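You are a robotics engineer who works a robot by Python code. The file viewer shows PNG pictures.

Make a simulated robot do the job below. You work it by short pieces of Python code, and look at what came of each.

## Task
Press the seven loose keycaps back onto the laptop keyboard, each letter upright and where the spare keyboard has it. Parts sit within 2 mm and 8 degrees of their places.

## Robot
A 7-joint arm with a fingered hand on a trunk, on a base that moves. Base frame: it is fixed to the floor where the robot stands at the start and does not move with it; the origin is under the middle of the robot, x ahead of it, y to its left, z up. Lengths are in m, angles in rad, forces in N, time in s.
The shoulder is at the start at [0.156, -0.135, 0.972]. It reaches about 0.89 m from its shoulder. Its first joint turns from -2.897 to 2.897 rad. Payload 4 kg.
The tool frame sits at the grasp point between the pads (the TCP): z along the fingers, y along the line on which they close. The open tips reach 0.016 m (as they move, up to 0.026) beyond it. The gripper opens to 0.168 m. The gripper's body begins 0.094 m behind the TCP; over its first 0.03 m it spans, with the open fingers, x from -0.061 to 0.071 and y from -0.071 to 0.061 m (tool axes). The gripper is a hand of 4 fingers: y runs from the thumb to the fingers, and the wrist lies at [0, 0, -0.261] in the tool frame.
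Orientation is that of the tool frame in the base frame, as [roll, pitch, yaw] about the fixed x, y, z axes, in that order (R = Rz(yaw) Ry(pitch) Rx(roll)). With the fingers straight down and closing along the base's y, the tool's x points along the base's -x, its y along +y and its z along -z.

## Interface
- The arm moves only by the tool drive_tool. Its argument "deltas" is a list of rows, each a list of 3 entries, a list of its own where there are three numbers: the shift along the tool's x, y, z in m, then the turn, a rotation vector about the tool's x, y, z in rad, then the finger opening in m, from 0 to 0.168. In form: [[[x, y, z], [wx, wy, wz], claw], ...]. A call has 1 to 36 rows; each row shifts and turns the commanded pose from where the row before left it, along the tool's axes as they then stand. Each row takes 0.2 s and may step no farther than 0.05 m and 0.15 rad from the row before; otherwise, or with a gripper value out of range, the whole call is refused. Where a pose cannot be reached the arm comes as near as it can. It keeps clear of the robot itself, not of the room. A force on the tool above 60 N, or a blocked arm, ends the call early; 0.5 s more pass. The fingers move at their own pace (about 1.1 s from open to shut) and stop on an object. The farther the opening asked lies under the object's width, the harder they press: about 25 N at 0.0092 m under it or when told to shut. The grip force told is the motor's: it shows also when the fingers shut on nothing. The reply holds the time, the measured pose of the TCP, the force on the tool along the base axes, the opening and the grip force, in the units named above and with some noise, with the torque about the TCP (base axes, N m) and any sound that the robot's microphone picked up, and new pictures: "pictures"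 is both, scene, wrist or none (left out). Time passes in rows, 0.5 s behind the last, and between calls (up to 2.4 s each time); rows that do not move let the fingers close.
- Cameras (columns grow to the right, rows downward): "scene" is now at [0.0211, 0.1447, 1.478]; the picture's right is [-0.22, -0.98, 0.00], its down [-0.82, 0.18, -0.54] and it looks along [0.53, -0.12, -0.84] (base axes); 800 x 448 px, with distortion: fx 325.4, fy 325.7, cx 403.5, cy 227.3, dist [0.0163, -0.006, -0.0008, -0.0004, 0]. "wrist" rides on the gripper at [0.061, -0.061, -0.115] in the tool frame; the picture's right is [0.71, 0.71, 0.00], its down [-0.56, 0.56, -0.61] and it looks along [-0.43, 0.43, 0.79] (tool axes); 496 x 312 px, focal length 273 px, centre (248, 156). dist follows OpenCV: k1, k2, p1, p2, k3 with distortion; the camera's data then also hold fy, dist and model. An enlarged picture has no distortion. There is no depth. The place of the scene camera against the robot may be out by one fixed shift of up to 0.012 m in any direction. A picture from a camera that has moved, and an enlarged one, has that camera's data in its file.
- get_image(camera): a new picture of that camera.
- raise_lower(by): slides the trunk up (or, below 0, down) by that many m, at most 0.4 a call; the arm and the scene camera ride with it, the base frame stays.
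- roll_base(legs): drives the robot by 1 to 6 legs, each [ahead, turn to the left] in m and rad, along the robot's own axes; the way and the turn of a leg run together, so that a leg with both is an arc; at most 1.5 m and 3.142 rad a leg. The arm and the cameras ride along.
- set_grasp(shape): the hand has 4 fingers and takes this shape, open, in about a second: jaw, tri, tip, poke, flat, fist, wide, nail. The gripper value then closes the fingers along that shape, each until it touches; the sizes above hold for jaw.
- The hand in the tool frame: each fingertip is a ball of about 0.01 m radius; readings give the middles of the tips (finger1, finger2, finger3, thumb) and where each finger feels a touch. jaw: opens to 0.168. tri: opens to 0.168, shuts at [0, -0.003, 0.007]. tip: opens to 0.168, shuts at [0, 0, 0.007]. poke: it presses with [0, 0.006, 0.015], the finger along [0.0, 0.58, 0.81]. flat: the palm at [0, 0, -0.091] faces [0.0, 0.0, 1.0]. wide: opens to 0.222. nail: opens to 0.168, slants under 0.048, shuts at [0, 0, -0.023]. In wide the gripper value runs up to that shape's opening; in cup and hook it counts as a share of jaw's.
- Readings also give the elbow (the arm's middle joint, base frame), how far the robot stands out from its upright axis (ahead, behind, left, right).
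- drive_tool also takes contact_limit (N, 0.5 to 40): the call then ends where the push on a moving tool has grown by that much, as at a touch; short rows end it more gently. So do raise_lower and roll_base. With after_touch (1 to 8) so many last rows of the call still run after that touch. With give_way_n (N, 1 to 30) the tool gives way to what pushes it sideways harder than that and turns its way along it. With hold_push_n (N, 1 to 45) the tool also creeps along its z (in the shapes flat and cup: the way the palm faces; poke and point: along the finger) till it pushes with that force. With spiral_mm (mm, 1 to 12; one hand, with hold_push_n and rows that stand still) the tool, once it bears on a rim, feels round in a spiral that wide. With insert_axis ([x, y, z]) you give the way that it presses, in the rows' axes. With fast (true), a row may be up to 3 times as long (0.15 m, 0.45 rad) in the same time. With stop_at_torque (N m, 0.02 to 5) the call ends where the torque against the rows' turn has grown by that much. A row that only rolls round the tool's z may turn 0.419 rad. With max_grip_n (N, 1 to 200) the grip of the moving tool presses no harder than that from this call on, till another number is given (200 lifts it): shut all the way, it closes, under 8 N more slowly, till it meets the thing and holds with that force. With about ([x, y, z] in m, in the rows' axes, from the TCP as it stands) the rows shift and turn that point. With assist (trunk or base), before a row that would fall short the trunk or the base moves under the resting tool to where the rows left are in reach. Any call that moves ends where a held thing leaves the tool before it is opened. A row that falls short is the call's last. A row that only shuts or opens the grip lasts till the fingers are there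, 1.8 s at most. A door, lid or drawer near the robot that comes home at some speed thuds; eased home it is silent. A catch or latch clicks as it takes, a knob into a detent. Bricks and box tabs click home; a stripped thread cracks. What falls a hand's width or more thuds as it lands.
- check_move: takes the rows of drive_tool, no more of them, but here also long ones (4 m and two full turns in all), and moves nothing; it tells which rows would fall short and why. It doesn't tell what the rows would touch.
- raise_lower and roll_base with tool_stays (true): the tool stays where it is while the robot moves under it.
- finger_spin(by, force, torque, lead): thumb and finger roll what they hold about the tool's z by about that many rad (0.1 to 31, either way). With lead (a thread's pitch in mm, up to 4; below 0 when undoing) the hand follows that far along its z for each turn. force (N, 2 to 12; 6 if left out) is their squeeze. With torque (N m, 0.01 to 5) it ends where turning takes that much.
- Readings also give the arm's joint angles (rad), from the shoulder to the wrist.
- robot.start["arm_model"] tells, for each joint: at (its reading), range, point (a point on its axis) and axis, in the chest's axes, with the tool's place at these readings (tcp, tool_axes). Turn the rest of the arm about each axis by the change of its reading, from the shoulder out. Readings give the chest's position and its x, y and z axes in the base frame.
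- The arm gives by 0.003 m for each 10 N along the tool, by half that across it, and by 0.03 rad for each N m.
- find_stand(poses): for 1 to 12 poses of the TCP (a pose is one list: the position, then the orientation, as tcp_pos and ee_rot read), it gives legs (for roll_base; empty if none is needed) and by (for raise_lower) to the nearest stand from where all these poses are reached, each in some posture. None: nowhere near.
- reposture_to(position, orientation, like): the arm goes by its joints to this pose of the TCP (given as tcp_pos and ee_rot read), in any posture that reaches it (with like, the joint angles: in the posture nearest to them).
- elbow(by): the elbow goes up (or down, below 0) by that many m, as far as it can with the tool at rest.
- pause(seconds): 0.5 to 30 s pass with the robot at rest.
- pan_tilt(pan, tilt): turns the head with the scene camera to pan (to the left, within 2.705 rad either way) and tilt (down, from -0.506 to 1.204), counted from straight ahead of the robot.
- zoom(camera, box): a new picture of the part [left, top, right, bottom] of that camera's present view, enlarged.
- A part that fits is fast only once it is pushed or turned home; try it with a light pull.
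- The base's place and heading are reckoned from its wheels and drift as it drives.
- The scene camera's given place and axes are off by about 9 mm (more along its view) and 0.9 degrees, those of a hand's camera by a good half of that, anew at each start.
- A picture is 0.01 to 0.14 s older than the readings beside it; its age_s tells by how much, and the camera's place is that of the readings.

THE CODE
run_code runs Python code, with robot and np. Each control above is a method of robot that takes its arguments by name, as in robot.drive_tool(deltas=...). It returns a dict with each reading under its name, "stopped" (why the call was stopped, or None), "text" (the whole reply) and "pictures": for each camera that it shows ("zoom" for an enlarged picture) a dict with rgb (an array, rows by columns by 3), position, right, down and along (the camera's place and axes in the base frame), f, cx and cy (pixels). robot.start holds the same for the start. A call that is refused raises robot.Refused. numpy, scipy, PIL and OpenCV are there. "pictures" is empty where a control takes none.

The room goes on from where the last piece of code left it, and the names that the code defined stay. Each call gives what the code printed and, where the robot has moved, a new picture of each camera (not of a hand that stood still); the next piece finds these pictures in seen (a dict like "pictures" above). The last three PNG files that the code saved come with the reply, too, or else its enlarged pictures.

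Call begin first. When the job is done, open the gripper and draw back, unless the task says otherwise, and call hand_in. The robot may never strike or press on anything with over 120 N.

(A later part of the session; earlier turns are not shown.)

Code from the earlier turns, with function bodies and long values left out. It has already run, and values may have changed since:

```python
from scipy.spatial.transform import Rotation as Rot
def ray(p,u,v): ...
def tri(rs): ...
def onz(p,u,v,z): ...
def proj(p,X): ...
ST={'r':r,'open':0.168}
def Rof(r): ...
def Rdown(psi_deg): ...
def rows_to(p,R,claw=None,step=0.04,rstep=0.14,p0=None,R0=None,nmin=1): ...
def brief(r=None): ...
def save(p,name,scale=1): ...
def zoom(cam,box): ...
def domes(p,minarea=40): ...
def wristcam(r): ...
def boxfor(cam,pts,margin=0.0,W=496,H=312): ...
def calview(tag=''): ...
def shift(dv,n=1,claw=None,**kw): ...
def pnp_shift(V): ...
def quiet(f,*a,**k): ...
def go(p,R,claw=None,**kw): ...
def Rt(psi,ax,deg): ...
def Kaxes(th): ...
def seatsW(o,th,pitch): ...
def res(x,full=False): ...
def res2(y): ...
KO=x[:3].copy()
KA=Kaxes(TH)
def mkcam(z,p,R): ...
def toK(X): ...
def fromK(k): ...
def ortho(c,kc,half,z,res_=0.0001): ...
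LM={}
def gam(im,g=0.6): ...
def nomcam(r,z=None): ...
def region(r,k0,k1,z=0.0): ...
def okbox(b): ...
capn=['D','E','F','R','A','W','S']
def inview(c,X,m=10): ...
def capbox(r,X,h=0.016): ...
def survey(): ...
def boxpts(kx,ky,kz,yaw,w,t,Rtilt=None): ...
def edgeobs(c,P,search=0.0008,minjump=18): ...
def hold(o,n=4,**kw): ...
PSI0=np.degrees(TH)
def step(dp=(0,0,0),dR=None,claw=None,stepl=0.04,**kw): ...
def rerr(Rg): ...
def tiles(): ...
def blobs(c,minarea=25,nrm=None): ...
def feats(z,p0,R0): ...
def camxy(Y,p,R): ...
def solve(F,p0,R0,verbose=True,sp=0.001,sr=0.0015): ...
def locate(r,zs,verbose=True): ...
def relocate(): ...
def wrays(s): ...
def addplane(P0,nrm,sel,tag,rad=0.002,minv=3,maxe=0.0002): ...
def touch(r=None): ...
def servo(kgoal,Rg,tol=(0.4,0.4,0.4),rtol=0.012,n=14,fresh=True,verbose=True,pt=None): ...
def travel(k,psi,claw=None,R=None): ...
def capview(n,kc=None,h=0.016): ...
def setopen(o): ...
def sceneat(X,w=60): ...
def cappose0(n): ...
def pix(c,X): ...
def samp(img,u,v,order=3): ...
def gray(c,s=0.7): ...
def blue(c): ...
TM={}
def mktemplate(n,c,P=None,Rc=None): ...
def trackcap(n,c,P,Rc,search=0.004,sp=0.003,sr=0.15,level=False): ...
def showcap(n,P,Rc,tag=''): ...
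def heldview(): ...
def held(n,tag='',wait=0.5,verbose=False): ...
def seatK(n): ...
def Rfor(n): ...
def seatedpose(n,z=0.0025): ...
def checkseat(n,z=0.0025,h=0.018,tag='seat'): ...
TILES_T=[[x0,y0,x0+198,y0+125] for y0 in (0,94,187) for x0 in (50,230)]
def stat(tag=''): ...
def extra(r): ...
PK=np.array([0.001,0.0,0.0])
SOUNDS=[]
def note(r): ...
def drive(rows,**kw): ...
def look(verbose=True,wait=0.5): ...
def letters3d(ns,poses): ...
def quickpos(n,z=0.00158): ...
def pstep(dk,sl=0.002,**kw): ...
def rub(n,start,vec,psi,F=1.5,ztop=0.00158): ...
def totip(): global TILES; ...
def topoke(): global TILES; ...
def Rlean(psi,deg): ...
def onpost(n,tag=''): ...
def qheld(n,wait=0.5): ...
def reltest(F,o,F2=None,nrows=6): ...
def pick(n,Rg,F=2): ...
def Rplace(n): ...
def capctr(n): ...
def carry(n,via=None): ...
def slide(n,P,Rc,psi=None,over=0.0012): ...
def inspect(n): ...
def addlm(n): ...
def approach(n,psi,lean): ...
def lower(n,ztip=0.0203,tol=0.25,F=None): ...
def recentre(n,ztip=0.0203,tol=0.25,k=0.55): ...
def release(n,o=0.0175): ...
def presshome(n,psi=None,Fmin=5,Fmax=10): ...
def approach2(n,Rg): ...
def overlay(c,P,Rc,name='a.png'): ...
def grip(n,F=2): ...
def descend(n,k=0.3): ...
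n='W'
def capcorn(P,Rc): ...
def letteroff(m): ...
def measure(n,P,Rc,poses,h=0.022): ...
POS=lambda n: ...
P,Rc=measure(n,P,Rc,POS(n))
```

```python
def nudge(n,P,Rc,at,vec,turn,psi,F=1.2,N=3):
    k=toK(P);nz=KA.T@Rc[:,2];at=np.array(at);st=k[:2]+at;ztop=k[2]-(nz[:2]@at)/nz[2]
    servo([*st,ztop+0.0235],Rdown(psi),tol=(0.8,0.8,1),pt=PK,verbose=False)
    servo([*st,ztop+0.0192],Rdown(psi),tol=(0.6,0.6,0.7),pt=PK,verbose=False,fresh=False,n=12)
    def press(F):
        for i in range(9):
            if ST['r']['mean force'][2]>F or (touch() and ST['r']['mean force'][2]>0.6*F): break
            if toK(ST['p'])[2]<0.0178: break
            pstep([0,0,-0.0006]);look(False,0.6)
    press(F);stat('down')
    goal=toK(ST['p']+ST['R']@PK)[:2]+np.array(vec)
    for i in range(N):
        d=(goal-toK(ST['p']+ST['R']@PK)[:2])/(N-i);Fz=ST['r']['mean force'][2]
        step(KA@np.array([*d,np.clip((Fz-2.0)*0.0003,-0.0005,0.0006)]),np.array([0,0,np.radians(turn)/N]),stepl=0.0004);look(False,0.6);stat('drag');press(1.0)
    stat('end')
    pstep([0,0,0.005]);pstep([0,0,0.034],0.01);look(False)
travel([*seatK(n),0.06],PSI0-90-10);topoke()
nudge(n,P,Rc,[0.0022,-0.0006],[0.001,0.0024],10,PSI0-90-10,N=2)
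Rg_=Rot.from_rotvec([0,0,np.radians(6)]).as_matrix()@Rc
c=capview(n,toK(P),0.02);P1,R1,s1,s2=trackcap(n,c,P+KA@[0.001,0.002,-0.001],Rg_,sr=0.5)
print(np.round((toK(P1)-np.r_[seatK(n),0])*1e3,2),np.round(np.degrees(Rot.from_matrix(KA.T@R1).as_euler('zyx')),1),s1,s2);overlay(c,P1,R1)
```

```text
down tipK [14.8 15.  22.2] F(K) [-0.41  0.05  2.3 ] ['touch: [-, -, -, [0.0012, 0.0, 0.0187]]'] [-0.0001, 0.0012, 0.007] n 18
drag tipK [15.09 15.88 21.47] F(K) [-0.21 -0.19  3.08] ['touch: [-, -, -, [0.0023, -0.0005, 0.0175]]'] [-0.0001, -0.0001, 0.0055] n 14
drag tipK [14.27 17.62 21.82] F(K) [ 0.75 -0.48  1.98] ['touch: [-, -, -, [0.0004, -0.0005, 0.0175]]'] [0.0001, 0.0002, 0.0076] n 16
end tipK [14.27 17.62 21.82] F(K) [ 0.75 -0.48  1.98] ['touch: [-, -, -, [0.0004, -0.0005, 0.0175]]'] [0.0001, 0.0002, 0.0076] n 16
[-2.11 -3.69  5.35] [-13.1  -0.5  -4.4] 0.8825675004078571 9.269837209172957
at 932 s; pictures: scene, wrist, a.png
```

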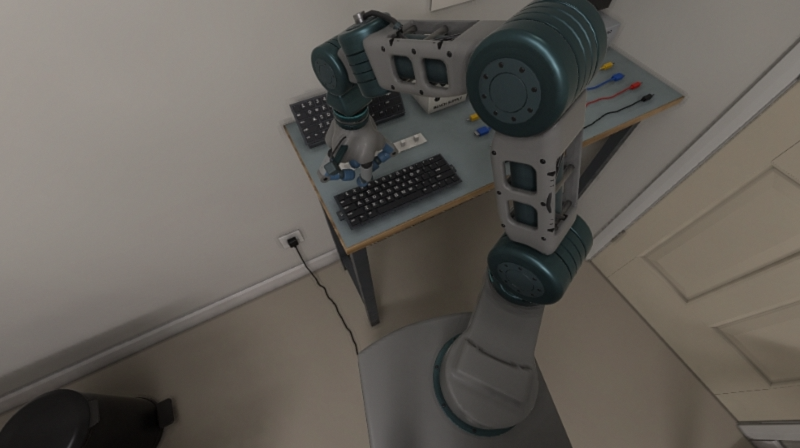

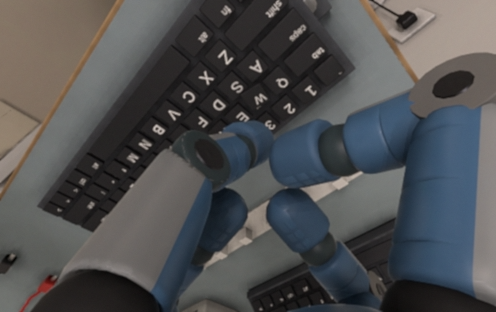

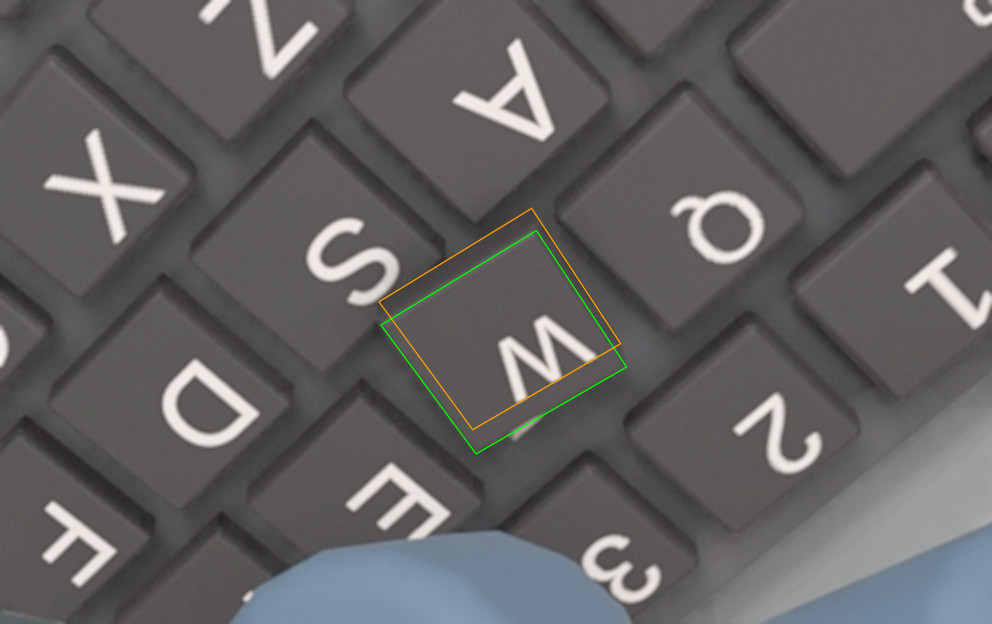

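```python
def reinspect(n,P,Rc,h=0.02):
    c=capview(n,toK(P),h);P1,R1,s1,s2=trackcap(n,c,P,Rc,sr=0.5)
    print(np.round((toK(P1)-np.r_[seatK(n),0])*1e3,2),np.round(np.degrees(Rot.from_matrix(KA.T@R1).as_euler('zyx')),1),'%.2f %.1f'%(s1,s2));overlay(c,P1,R1);return P1,R1
P=P1+KA@[0.00015,0.00015,-0.0004];Rc=R1
up=(KA.T@Rc[:,1])[:2];up/=np.linalg.norm(up);rt=np.array([up[1],-up[0]])
ct=toK(P)[:2]-0.0075*up+0.0048*rt;st=ct-0.0105*up;print(ct*1e3,st*1e3)
psi=PSI0-90-13
servo([*st,0.027],Rdown(psi),tol=(0.8,0.8,1),pt=PK,verbose=False)
servo([*st,0.0199],Rdown(psi),tol=(0.5,0.7,0.5),pt=PK,verbose=False,fresh=False,n=20);stat('start')
for s_ in (0.002,0.0035,0.005,0.0062):
    g=np.r_[st+s_*up,0.0199];pstep(g-toK(ST['p']+ST['R']@PK),0.0005);look(False);stat('push')
pstep([*(-0.002*up),0.005]);pstep([*(0.012*up),0.034],0.01);look(False)
P1,R1=reinspect(n,P+KA@[0.0003,0.001,-0.0015],Rot.from_rotvec([0,0,0.07]).as_matrix()@Rc)
```

```text
[15.2605  7.0618] [12.8755 -3.1638]
start tipK [12.92 -2.73 19.81] F(K) [ 0.37  0.43 -0.04] [] [0.0001, 0.0002, 0.0076] n 14
push tipK [13.78 -2.01 20.14] F(K) [-0.51 -0.23 -0.07] [] [0.0001, 0.0002, 0.0076] n 13
push tipK [14.04  1.32 21.08] F(K) [0.26 0.02 0.37] [] [0.0001, 0.0002, 0.0076] n 13
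push tipK [14.04  1.34 19.99] F(K) [-0.4  -0.12  0.08] [] [0.0001, 0.0002, 0.0076] n 13
push tipK [13.97  3.65 19.77] F(K) [-0.7  -0.24 -0.11] [] [0.0001, 0.0002, 0.0076] n 13
[-1.91 -2.72  5.3 ] [-12.   -0.5  -4.2] 0.86 8.8
at 947 s; pictures: scene, wrist, a.png
```

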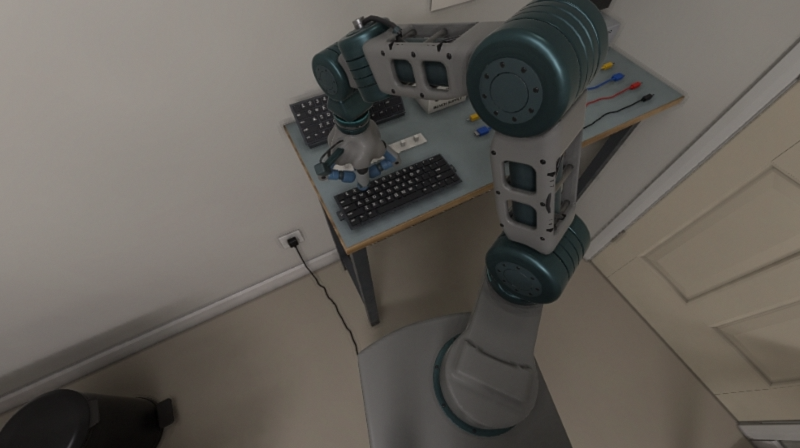

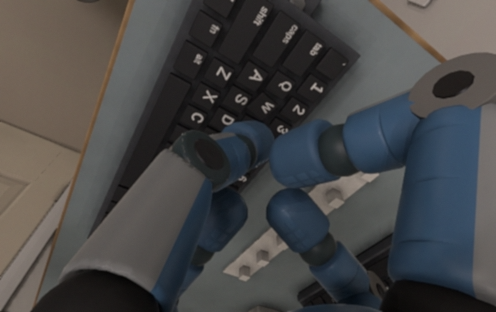

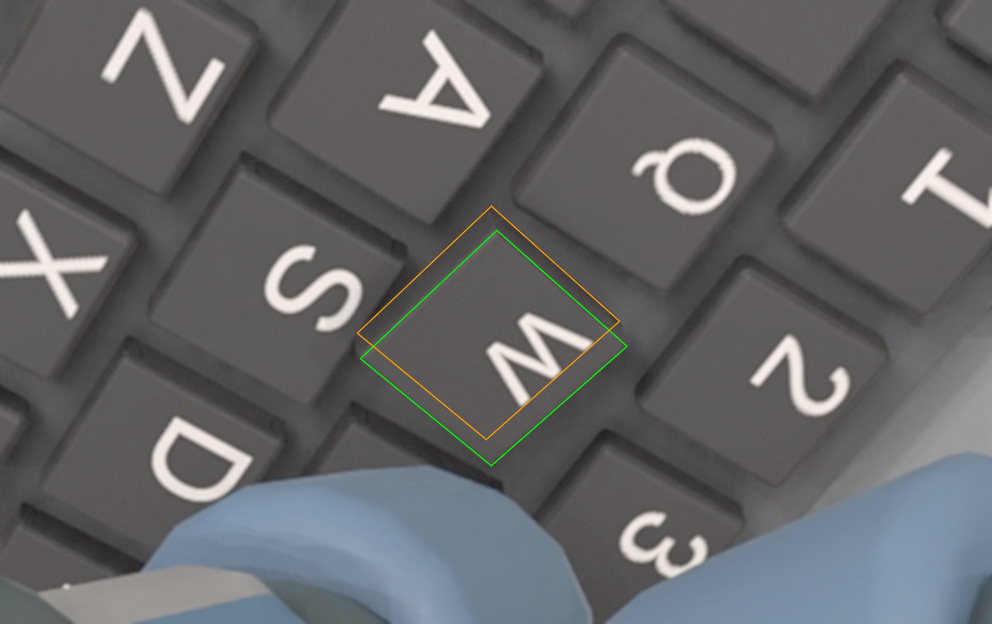

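```python
P=P1+KA@[0.00015,0.00015,-0.0004];Rc=R1
up=(KA.T@Rc[:,1])[:2];up/=np.linalg.norm(up);rt=np.array([up[1],-up[0]])
ct=toK(P)[:2]-0.0075*up+0.0068*rt;st=ct-0.008*up;print(ct*1e3,st*1e3)
servo([*st,0.027],Rdown(psi),tol=(0.8,0.8,1),pt=PK,verbose=False,fresh=False)
servo([*st,0.0199],Rdown(psi),tol=(0.5,0.7,0.5),pt=PK,verbose=False,fresh=False,n=20);stat('start')
for s_ in (0.002,0.0035,0.005):
    g=np.r_[st+s_*up,0.0199];pstep((g-toK(ST['p']+ST['R']@PK))*[0.8,1,0.6],0.0005);look(False);stat('push')
pstep([*(-0.002*up),0.005]);pstep([*(0.006*up),0.034],0.01);look(False)
P1,R1=reinspect(n,P+KA@[0.0003,0.001,-0.0015],Rot.from_rotvec([0,0,0.05]).as_matrix()@Rc)
```

```text
[17.5824  7.6785] [15.921  -0.1471]
start tipK [15.42 -0.4  19.86] F(K) [-0.13 -0.46 -0.25] [] [0.0001, 0.0002, 0.0076] n 12
push tipK [17.    2.94 20.18] F(K) [0.03 0.02 0.35] [] [0.0001, 0.0002, 0.0076] n 13
push tipK [16.97  2.96 19.21] F(K) [ 0.12 -0.02  0.32] [] [0.0001, 0.0002, 0.0076] n 13
push tipK [16.5   4.32 20.12] F(K) [ 0.17  0.03 -0.19] [] [0.0001, 0.0002, 0.0076] n 16
[-2.64 -0.4   3.24] [ -8.4 -12.8  -0.8] 0.86 7.9
at 959 s; pictures: scene, wrist, a.png
```

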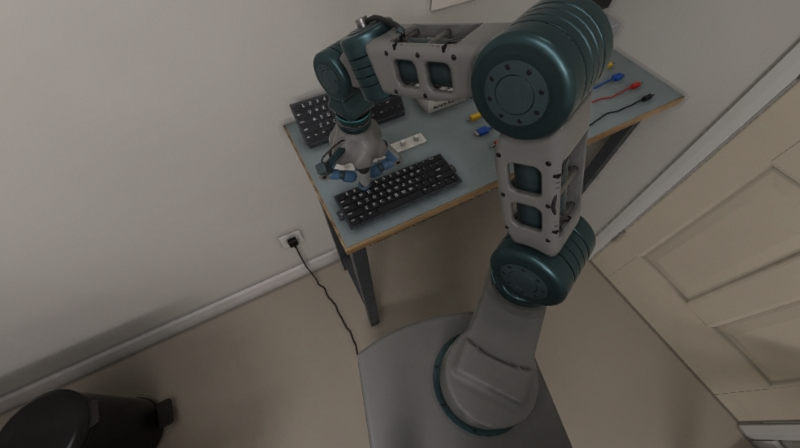

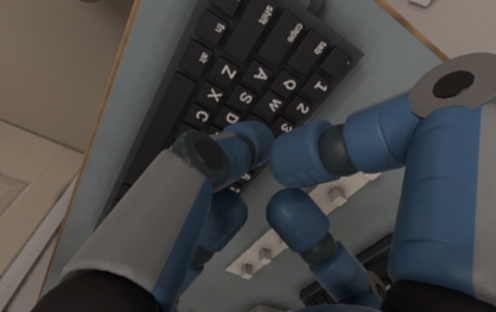

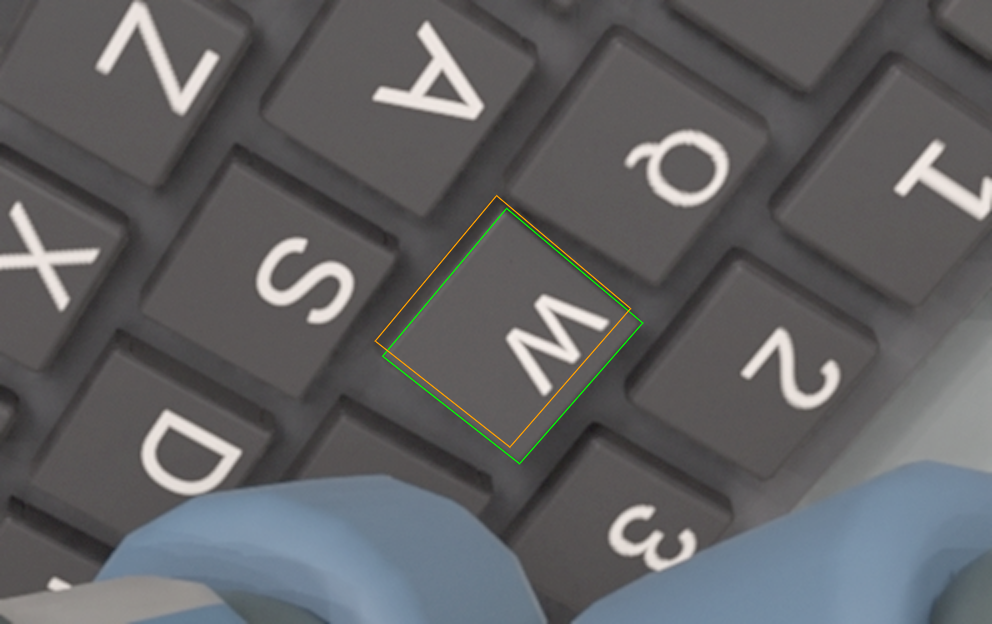

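```python
P=P1+KA@[0.00015,0.00015,-0.0004];Rc=R1
travel([*seatK(n),0.058],PSI0-180-6);n0=len(SOUNDS)
nudge(n,P,Rc,[-0.0005,-0.002],[0.0038,0.0003],8,PSI0-180-6,N=3)
P1,R1=reinspect(n,*seatedpose(n,0.002));quickpos(n);print(SOUNDS[n0:])
```

```text
down tipK [10.81 17.01 19.4 ] F(K) [-0.67 -1.04  2.34] ['touch: [-, -, -, [-0.0004, -0.0001, 0.018]]'] [0.0009, -0.0003, 0.0079] n 20
drag tipK [11.73 17.14 19.89] F(K) [-2.45 -1.75  5.5 ] ['touch: [-, -, -, [-0.0016, -0.0002, 0.0178]]'] [0.0009, -0.0003, 0.0079] n 17
  EXTRA 976.7 ['heard: snap']
drag tipK [14.23 16.52 18.6 ] F(K) [-0.19 -0.07 -0.3 ] [] [-0.0002, -0.0002, 0.0062] n 18
drag tipK [14.77 17.39 18.81] F(K) [-0.27  0.36  2.13] ['touch: [-, -, -, [0.0011, -0.0009, 0.0178]]'] [-0.0004, -0.0004, 0.0073] n 16
end tipK [14.77 17.39 18.81] F(K) [-0.27  0.36  2.13] ['touch: [-, -, -, [0.0011, -0.0009, 0.0178]]'] [-0.0004, -0.0004, 0.0073] n 16
[-0.54  0.19  2.57] [-1.   0.3 -0.2] 0.84 9.5
W letter-based offset [-0.135  0.16 ]
[(976.7, ['heard: snap'])]
at 983 s; pictures: scene, wrist, a.png
```

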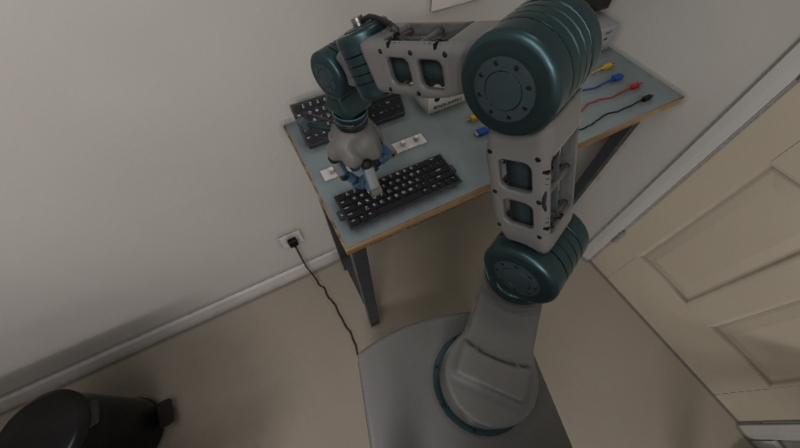

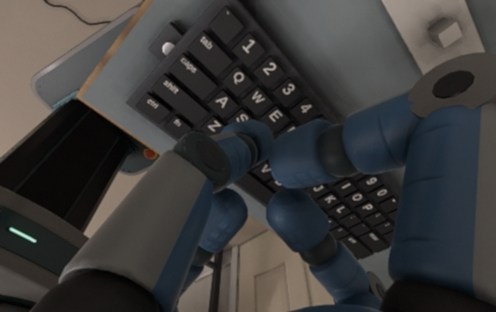

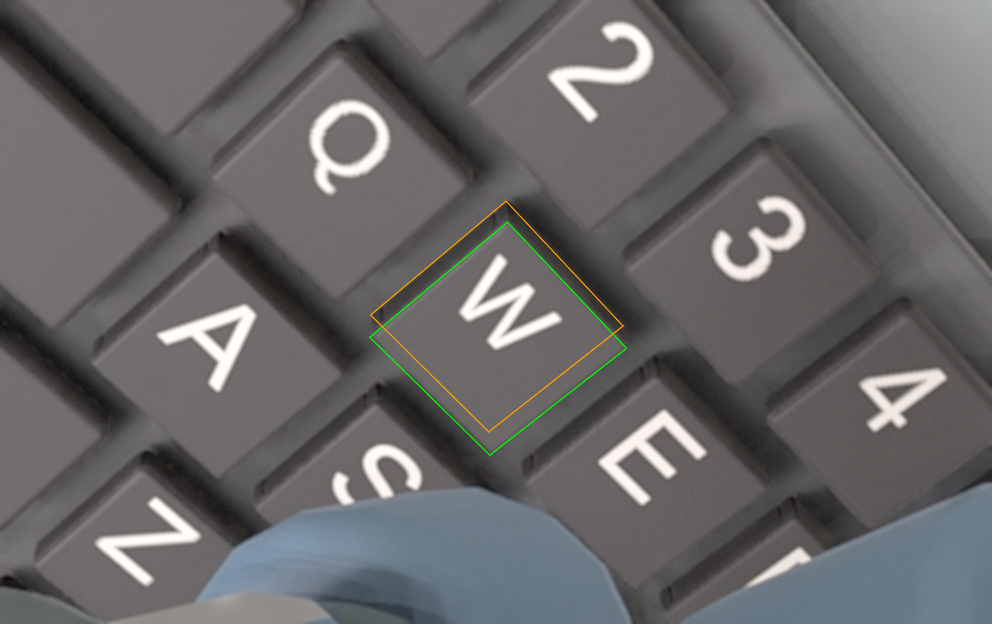

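```python
def firm(n,psi):
    servo([*seatK(n),0.024],Rdown(psi),tol=(0.8,0.8,1),pt=PK,verbose=False)
    pstep([0,0,0.0195-toK(ST['p'])[2]],0.001);look(False)
    for i in range(10):
        if ST['r']['mean force'][2]>4.5: break
        pstep([0,0,-0.0007],0.0004);look(False,0.6)
    stat(n);pstep([0,0,0.007]);pstep([0,0,0.034],0.01);look(False)
travel([*seatK('W'),0.058],PSI0-90);firm('W',PSI0-90)
travel([*seatK('F'),0.058],PSI0-90);firm('F',PSI0-90)
travel([0.03,0.01,0.075],PSI0-90)
r=note(robot.set_grasp(shape='jaw'));ST['r']=r;ST['open']=0.168;TILES=TILES_T
for m in capn: LM.pop('seat'+m,None)
rs={m:[] for m in capn};yw={m:[] for m in capn};OV=[]
for k,psi in (([0.03,0.01,0.07],-75),([0.03,0.01,0.07],-20),([0.03,0.01,0.07],40),([0.03,0.01,0.07],100)):
    travel(k,psi);look(False)
    OV.append(capview('D',np.array([0.033,0.01,0.0016]),0.055))
    for m in capn:
        c=capview(m,np.r_[seatK(m),0.0016],0.014)
        P1,R1,s1,s2=trackcap(m,c,*seatedpose(m,0.0016),search=0.0016);yw[m].append(np.degrees(Rot.from_matrix(KA.T@R1).as_euler('zyx')))
        for u,v,ar in blobs(c):
            X=toK(onz(c,u,v,KO[2]+0.0016))
            if np.linalg.norm(X[:2]-seatK(m)-[-0.0023,0.0024])<0.003 and 10<ar*(c['position'][2]-KO[2])**2*1e6<30: rs[m].append(ray(c,u,v))
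for m in 'WERASDF':
    X,e=tri(rs[m]);print(m,len(rs[m]),'offset mm',np.round((toK(X)[:2]-seatK(m)-letteroff(m))*1e3,2),'top z %.2f'%(toK(X)[2]*1e3),'yaw,tilts',np.round(np.mean(yw[m],0),1),'err %.3f'%(max(e)*1e3))
save(gam(ortho(OV[1],(0.033,0.01),(0.055,0.038),0.00157,0.0001)),'a.png');print(SOUNDS)
```

```text
W tipK [14.16 19.81 18.5 ] F(K) [-0.65 -0.68  6.85] ['touch: [-, -, -, [-0.0006, -0.0007, 0.0178]]'] [-0.0004, -0.0006, 0.007] n 17
F tipK [55.51 -0.53 18.44] F(K) [1.03 1.37 4.78] ['touch: [-, -, -, [-0.0001, -0.0003, 0.0165]]'] [0.0, 0.0011, 0.0066] n 19
W 4 offset mm [-0.15  0.14] top z 1.58 yaw,tilts [-0.9 -0.1 -0.1] err 0.053
E 4 offset mm [-0.21  0.12] top z 1.56 yaw,tilts [0.2 0.1 0.1] err 0.024
R 4 offset mm [ 0.13 -0.11] top z 1.60 yaw,tilts [-0.1 -0.1 -0.1] err 0.037
A 4 offset mm [0.19 0.21] top z 1.61 yaw,tilts [-1.1  0.3  0.3] err 0.052
S 4 offset mm [-0.19  0.09] top z 1.62 yaw,tilts [ 0.  -0.1 -0.2] err 0.021
D 4 offset mm [ 0.14 -0.14] top z 1.57 yaw,tilts [-0.2  0.1 -0.1] err 0.040
F 4 offset mm [-0.05 -0.19] top z 1.55 yaw,tilts [-0.2  0.1 -0.1] err 0.030
[(524.8, ['heard: snap']), (617.4, ['heard: snap']), (698.9, ['heard: snap']), (764.7, ['heard: snap']), (824.4, ['heard: snap']), (976.7, ['heard: snap'])]
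at 1026 s; pictures: scene, wrist, a.png
```

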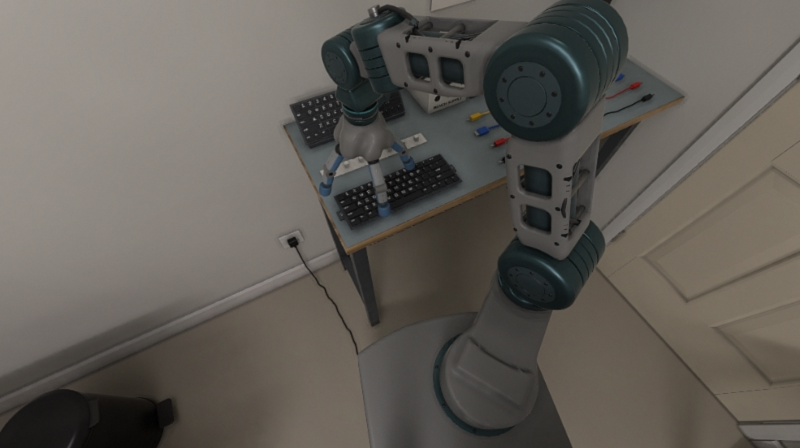

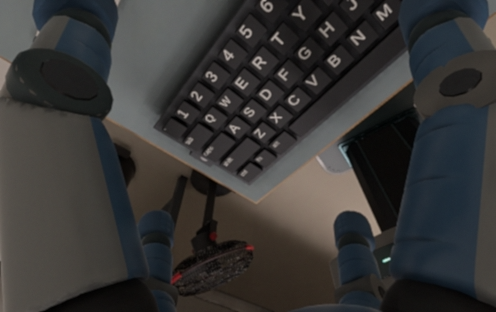

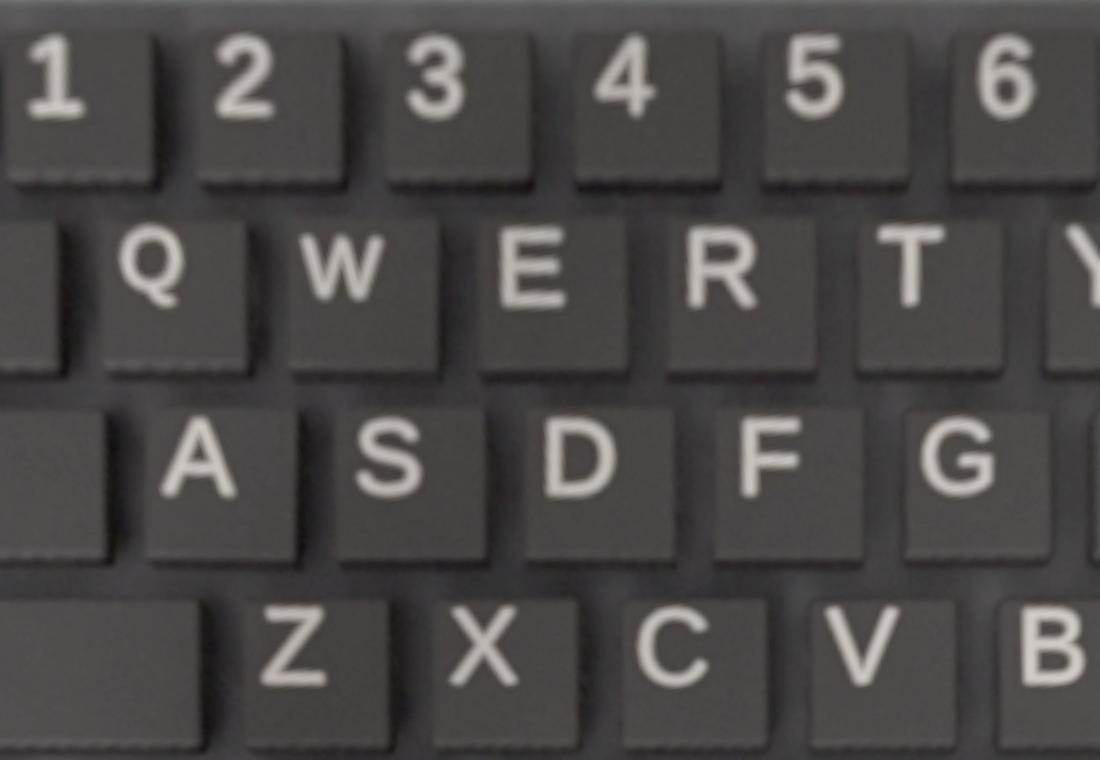

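```python
travel([0.05,-0.01,0.16],30)
rows=rows_to([0.42,-0.2,1.08],Rdown(0),0.168,step=0.03);t=robot.check_move(deltas=rows)['text'];print(t.split('\n')[0])
if t.startswith('every'): drive(rows)
ST['r']=note(robot.pause(seconds=2));brief()
save(zoom('scene',[280,60,480,240]),'a.png');save(zoom('scene',[330,150,463,230]),'b.png');save(zoom('scene',[400,20,640,170]),'c.png')
```

```text
every row is in reach
t 1033.7 p [0.419, -0.205, 1.081] rot [-3.14, 0.003, 3.139] psi -0.15 F [0.0, 0.3, 0.1] open 0.1676 gf 0.0 q [1.203, -1.044, -0.073, 1.688, 0.021, 1.524, -1.751]
at 1034 s; pictures: scene, wrist, a.png, b.png, c.png
```

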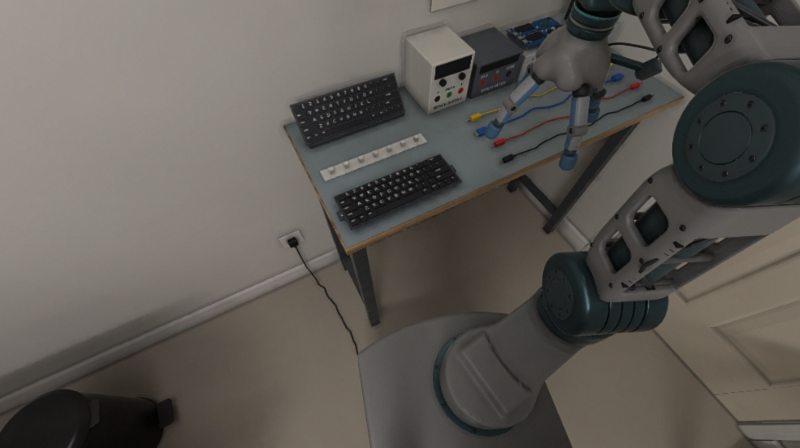

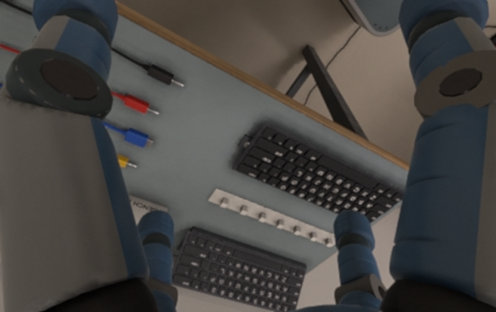

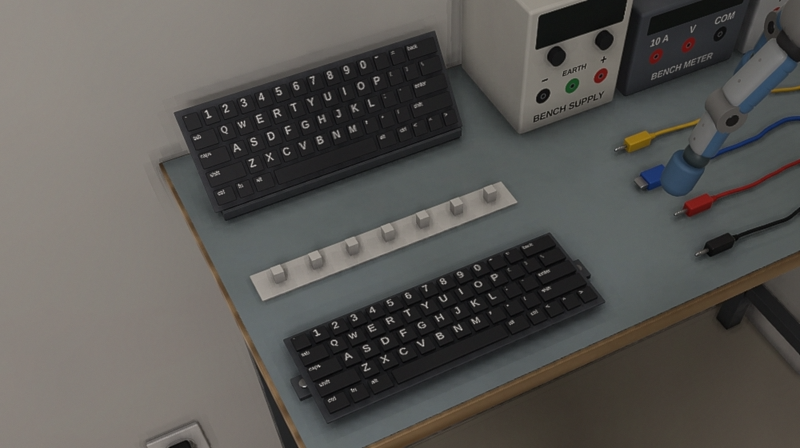

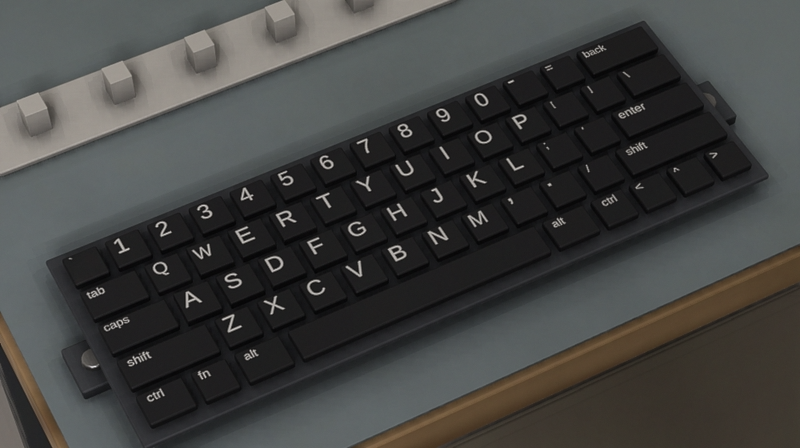

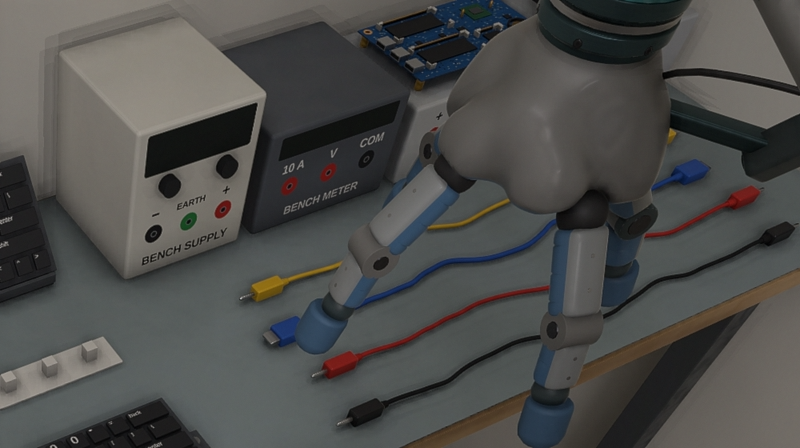

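Request:
hand_in()

```text
Handed in.
```

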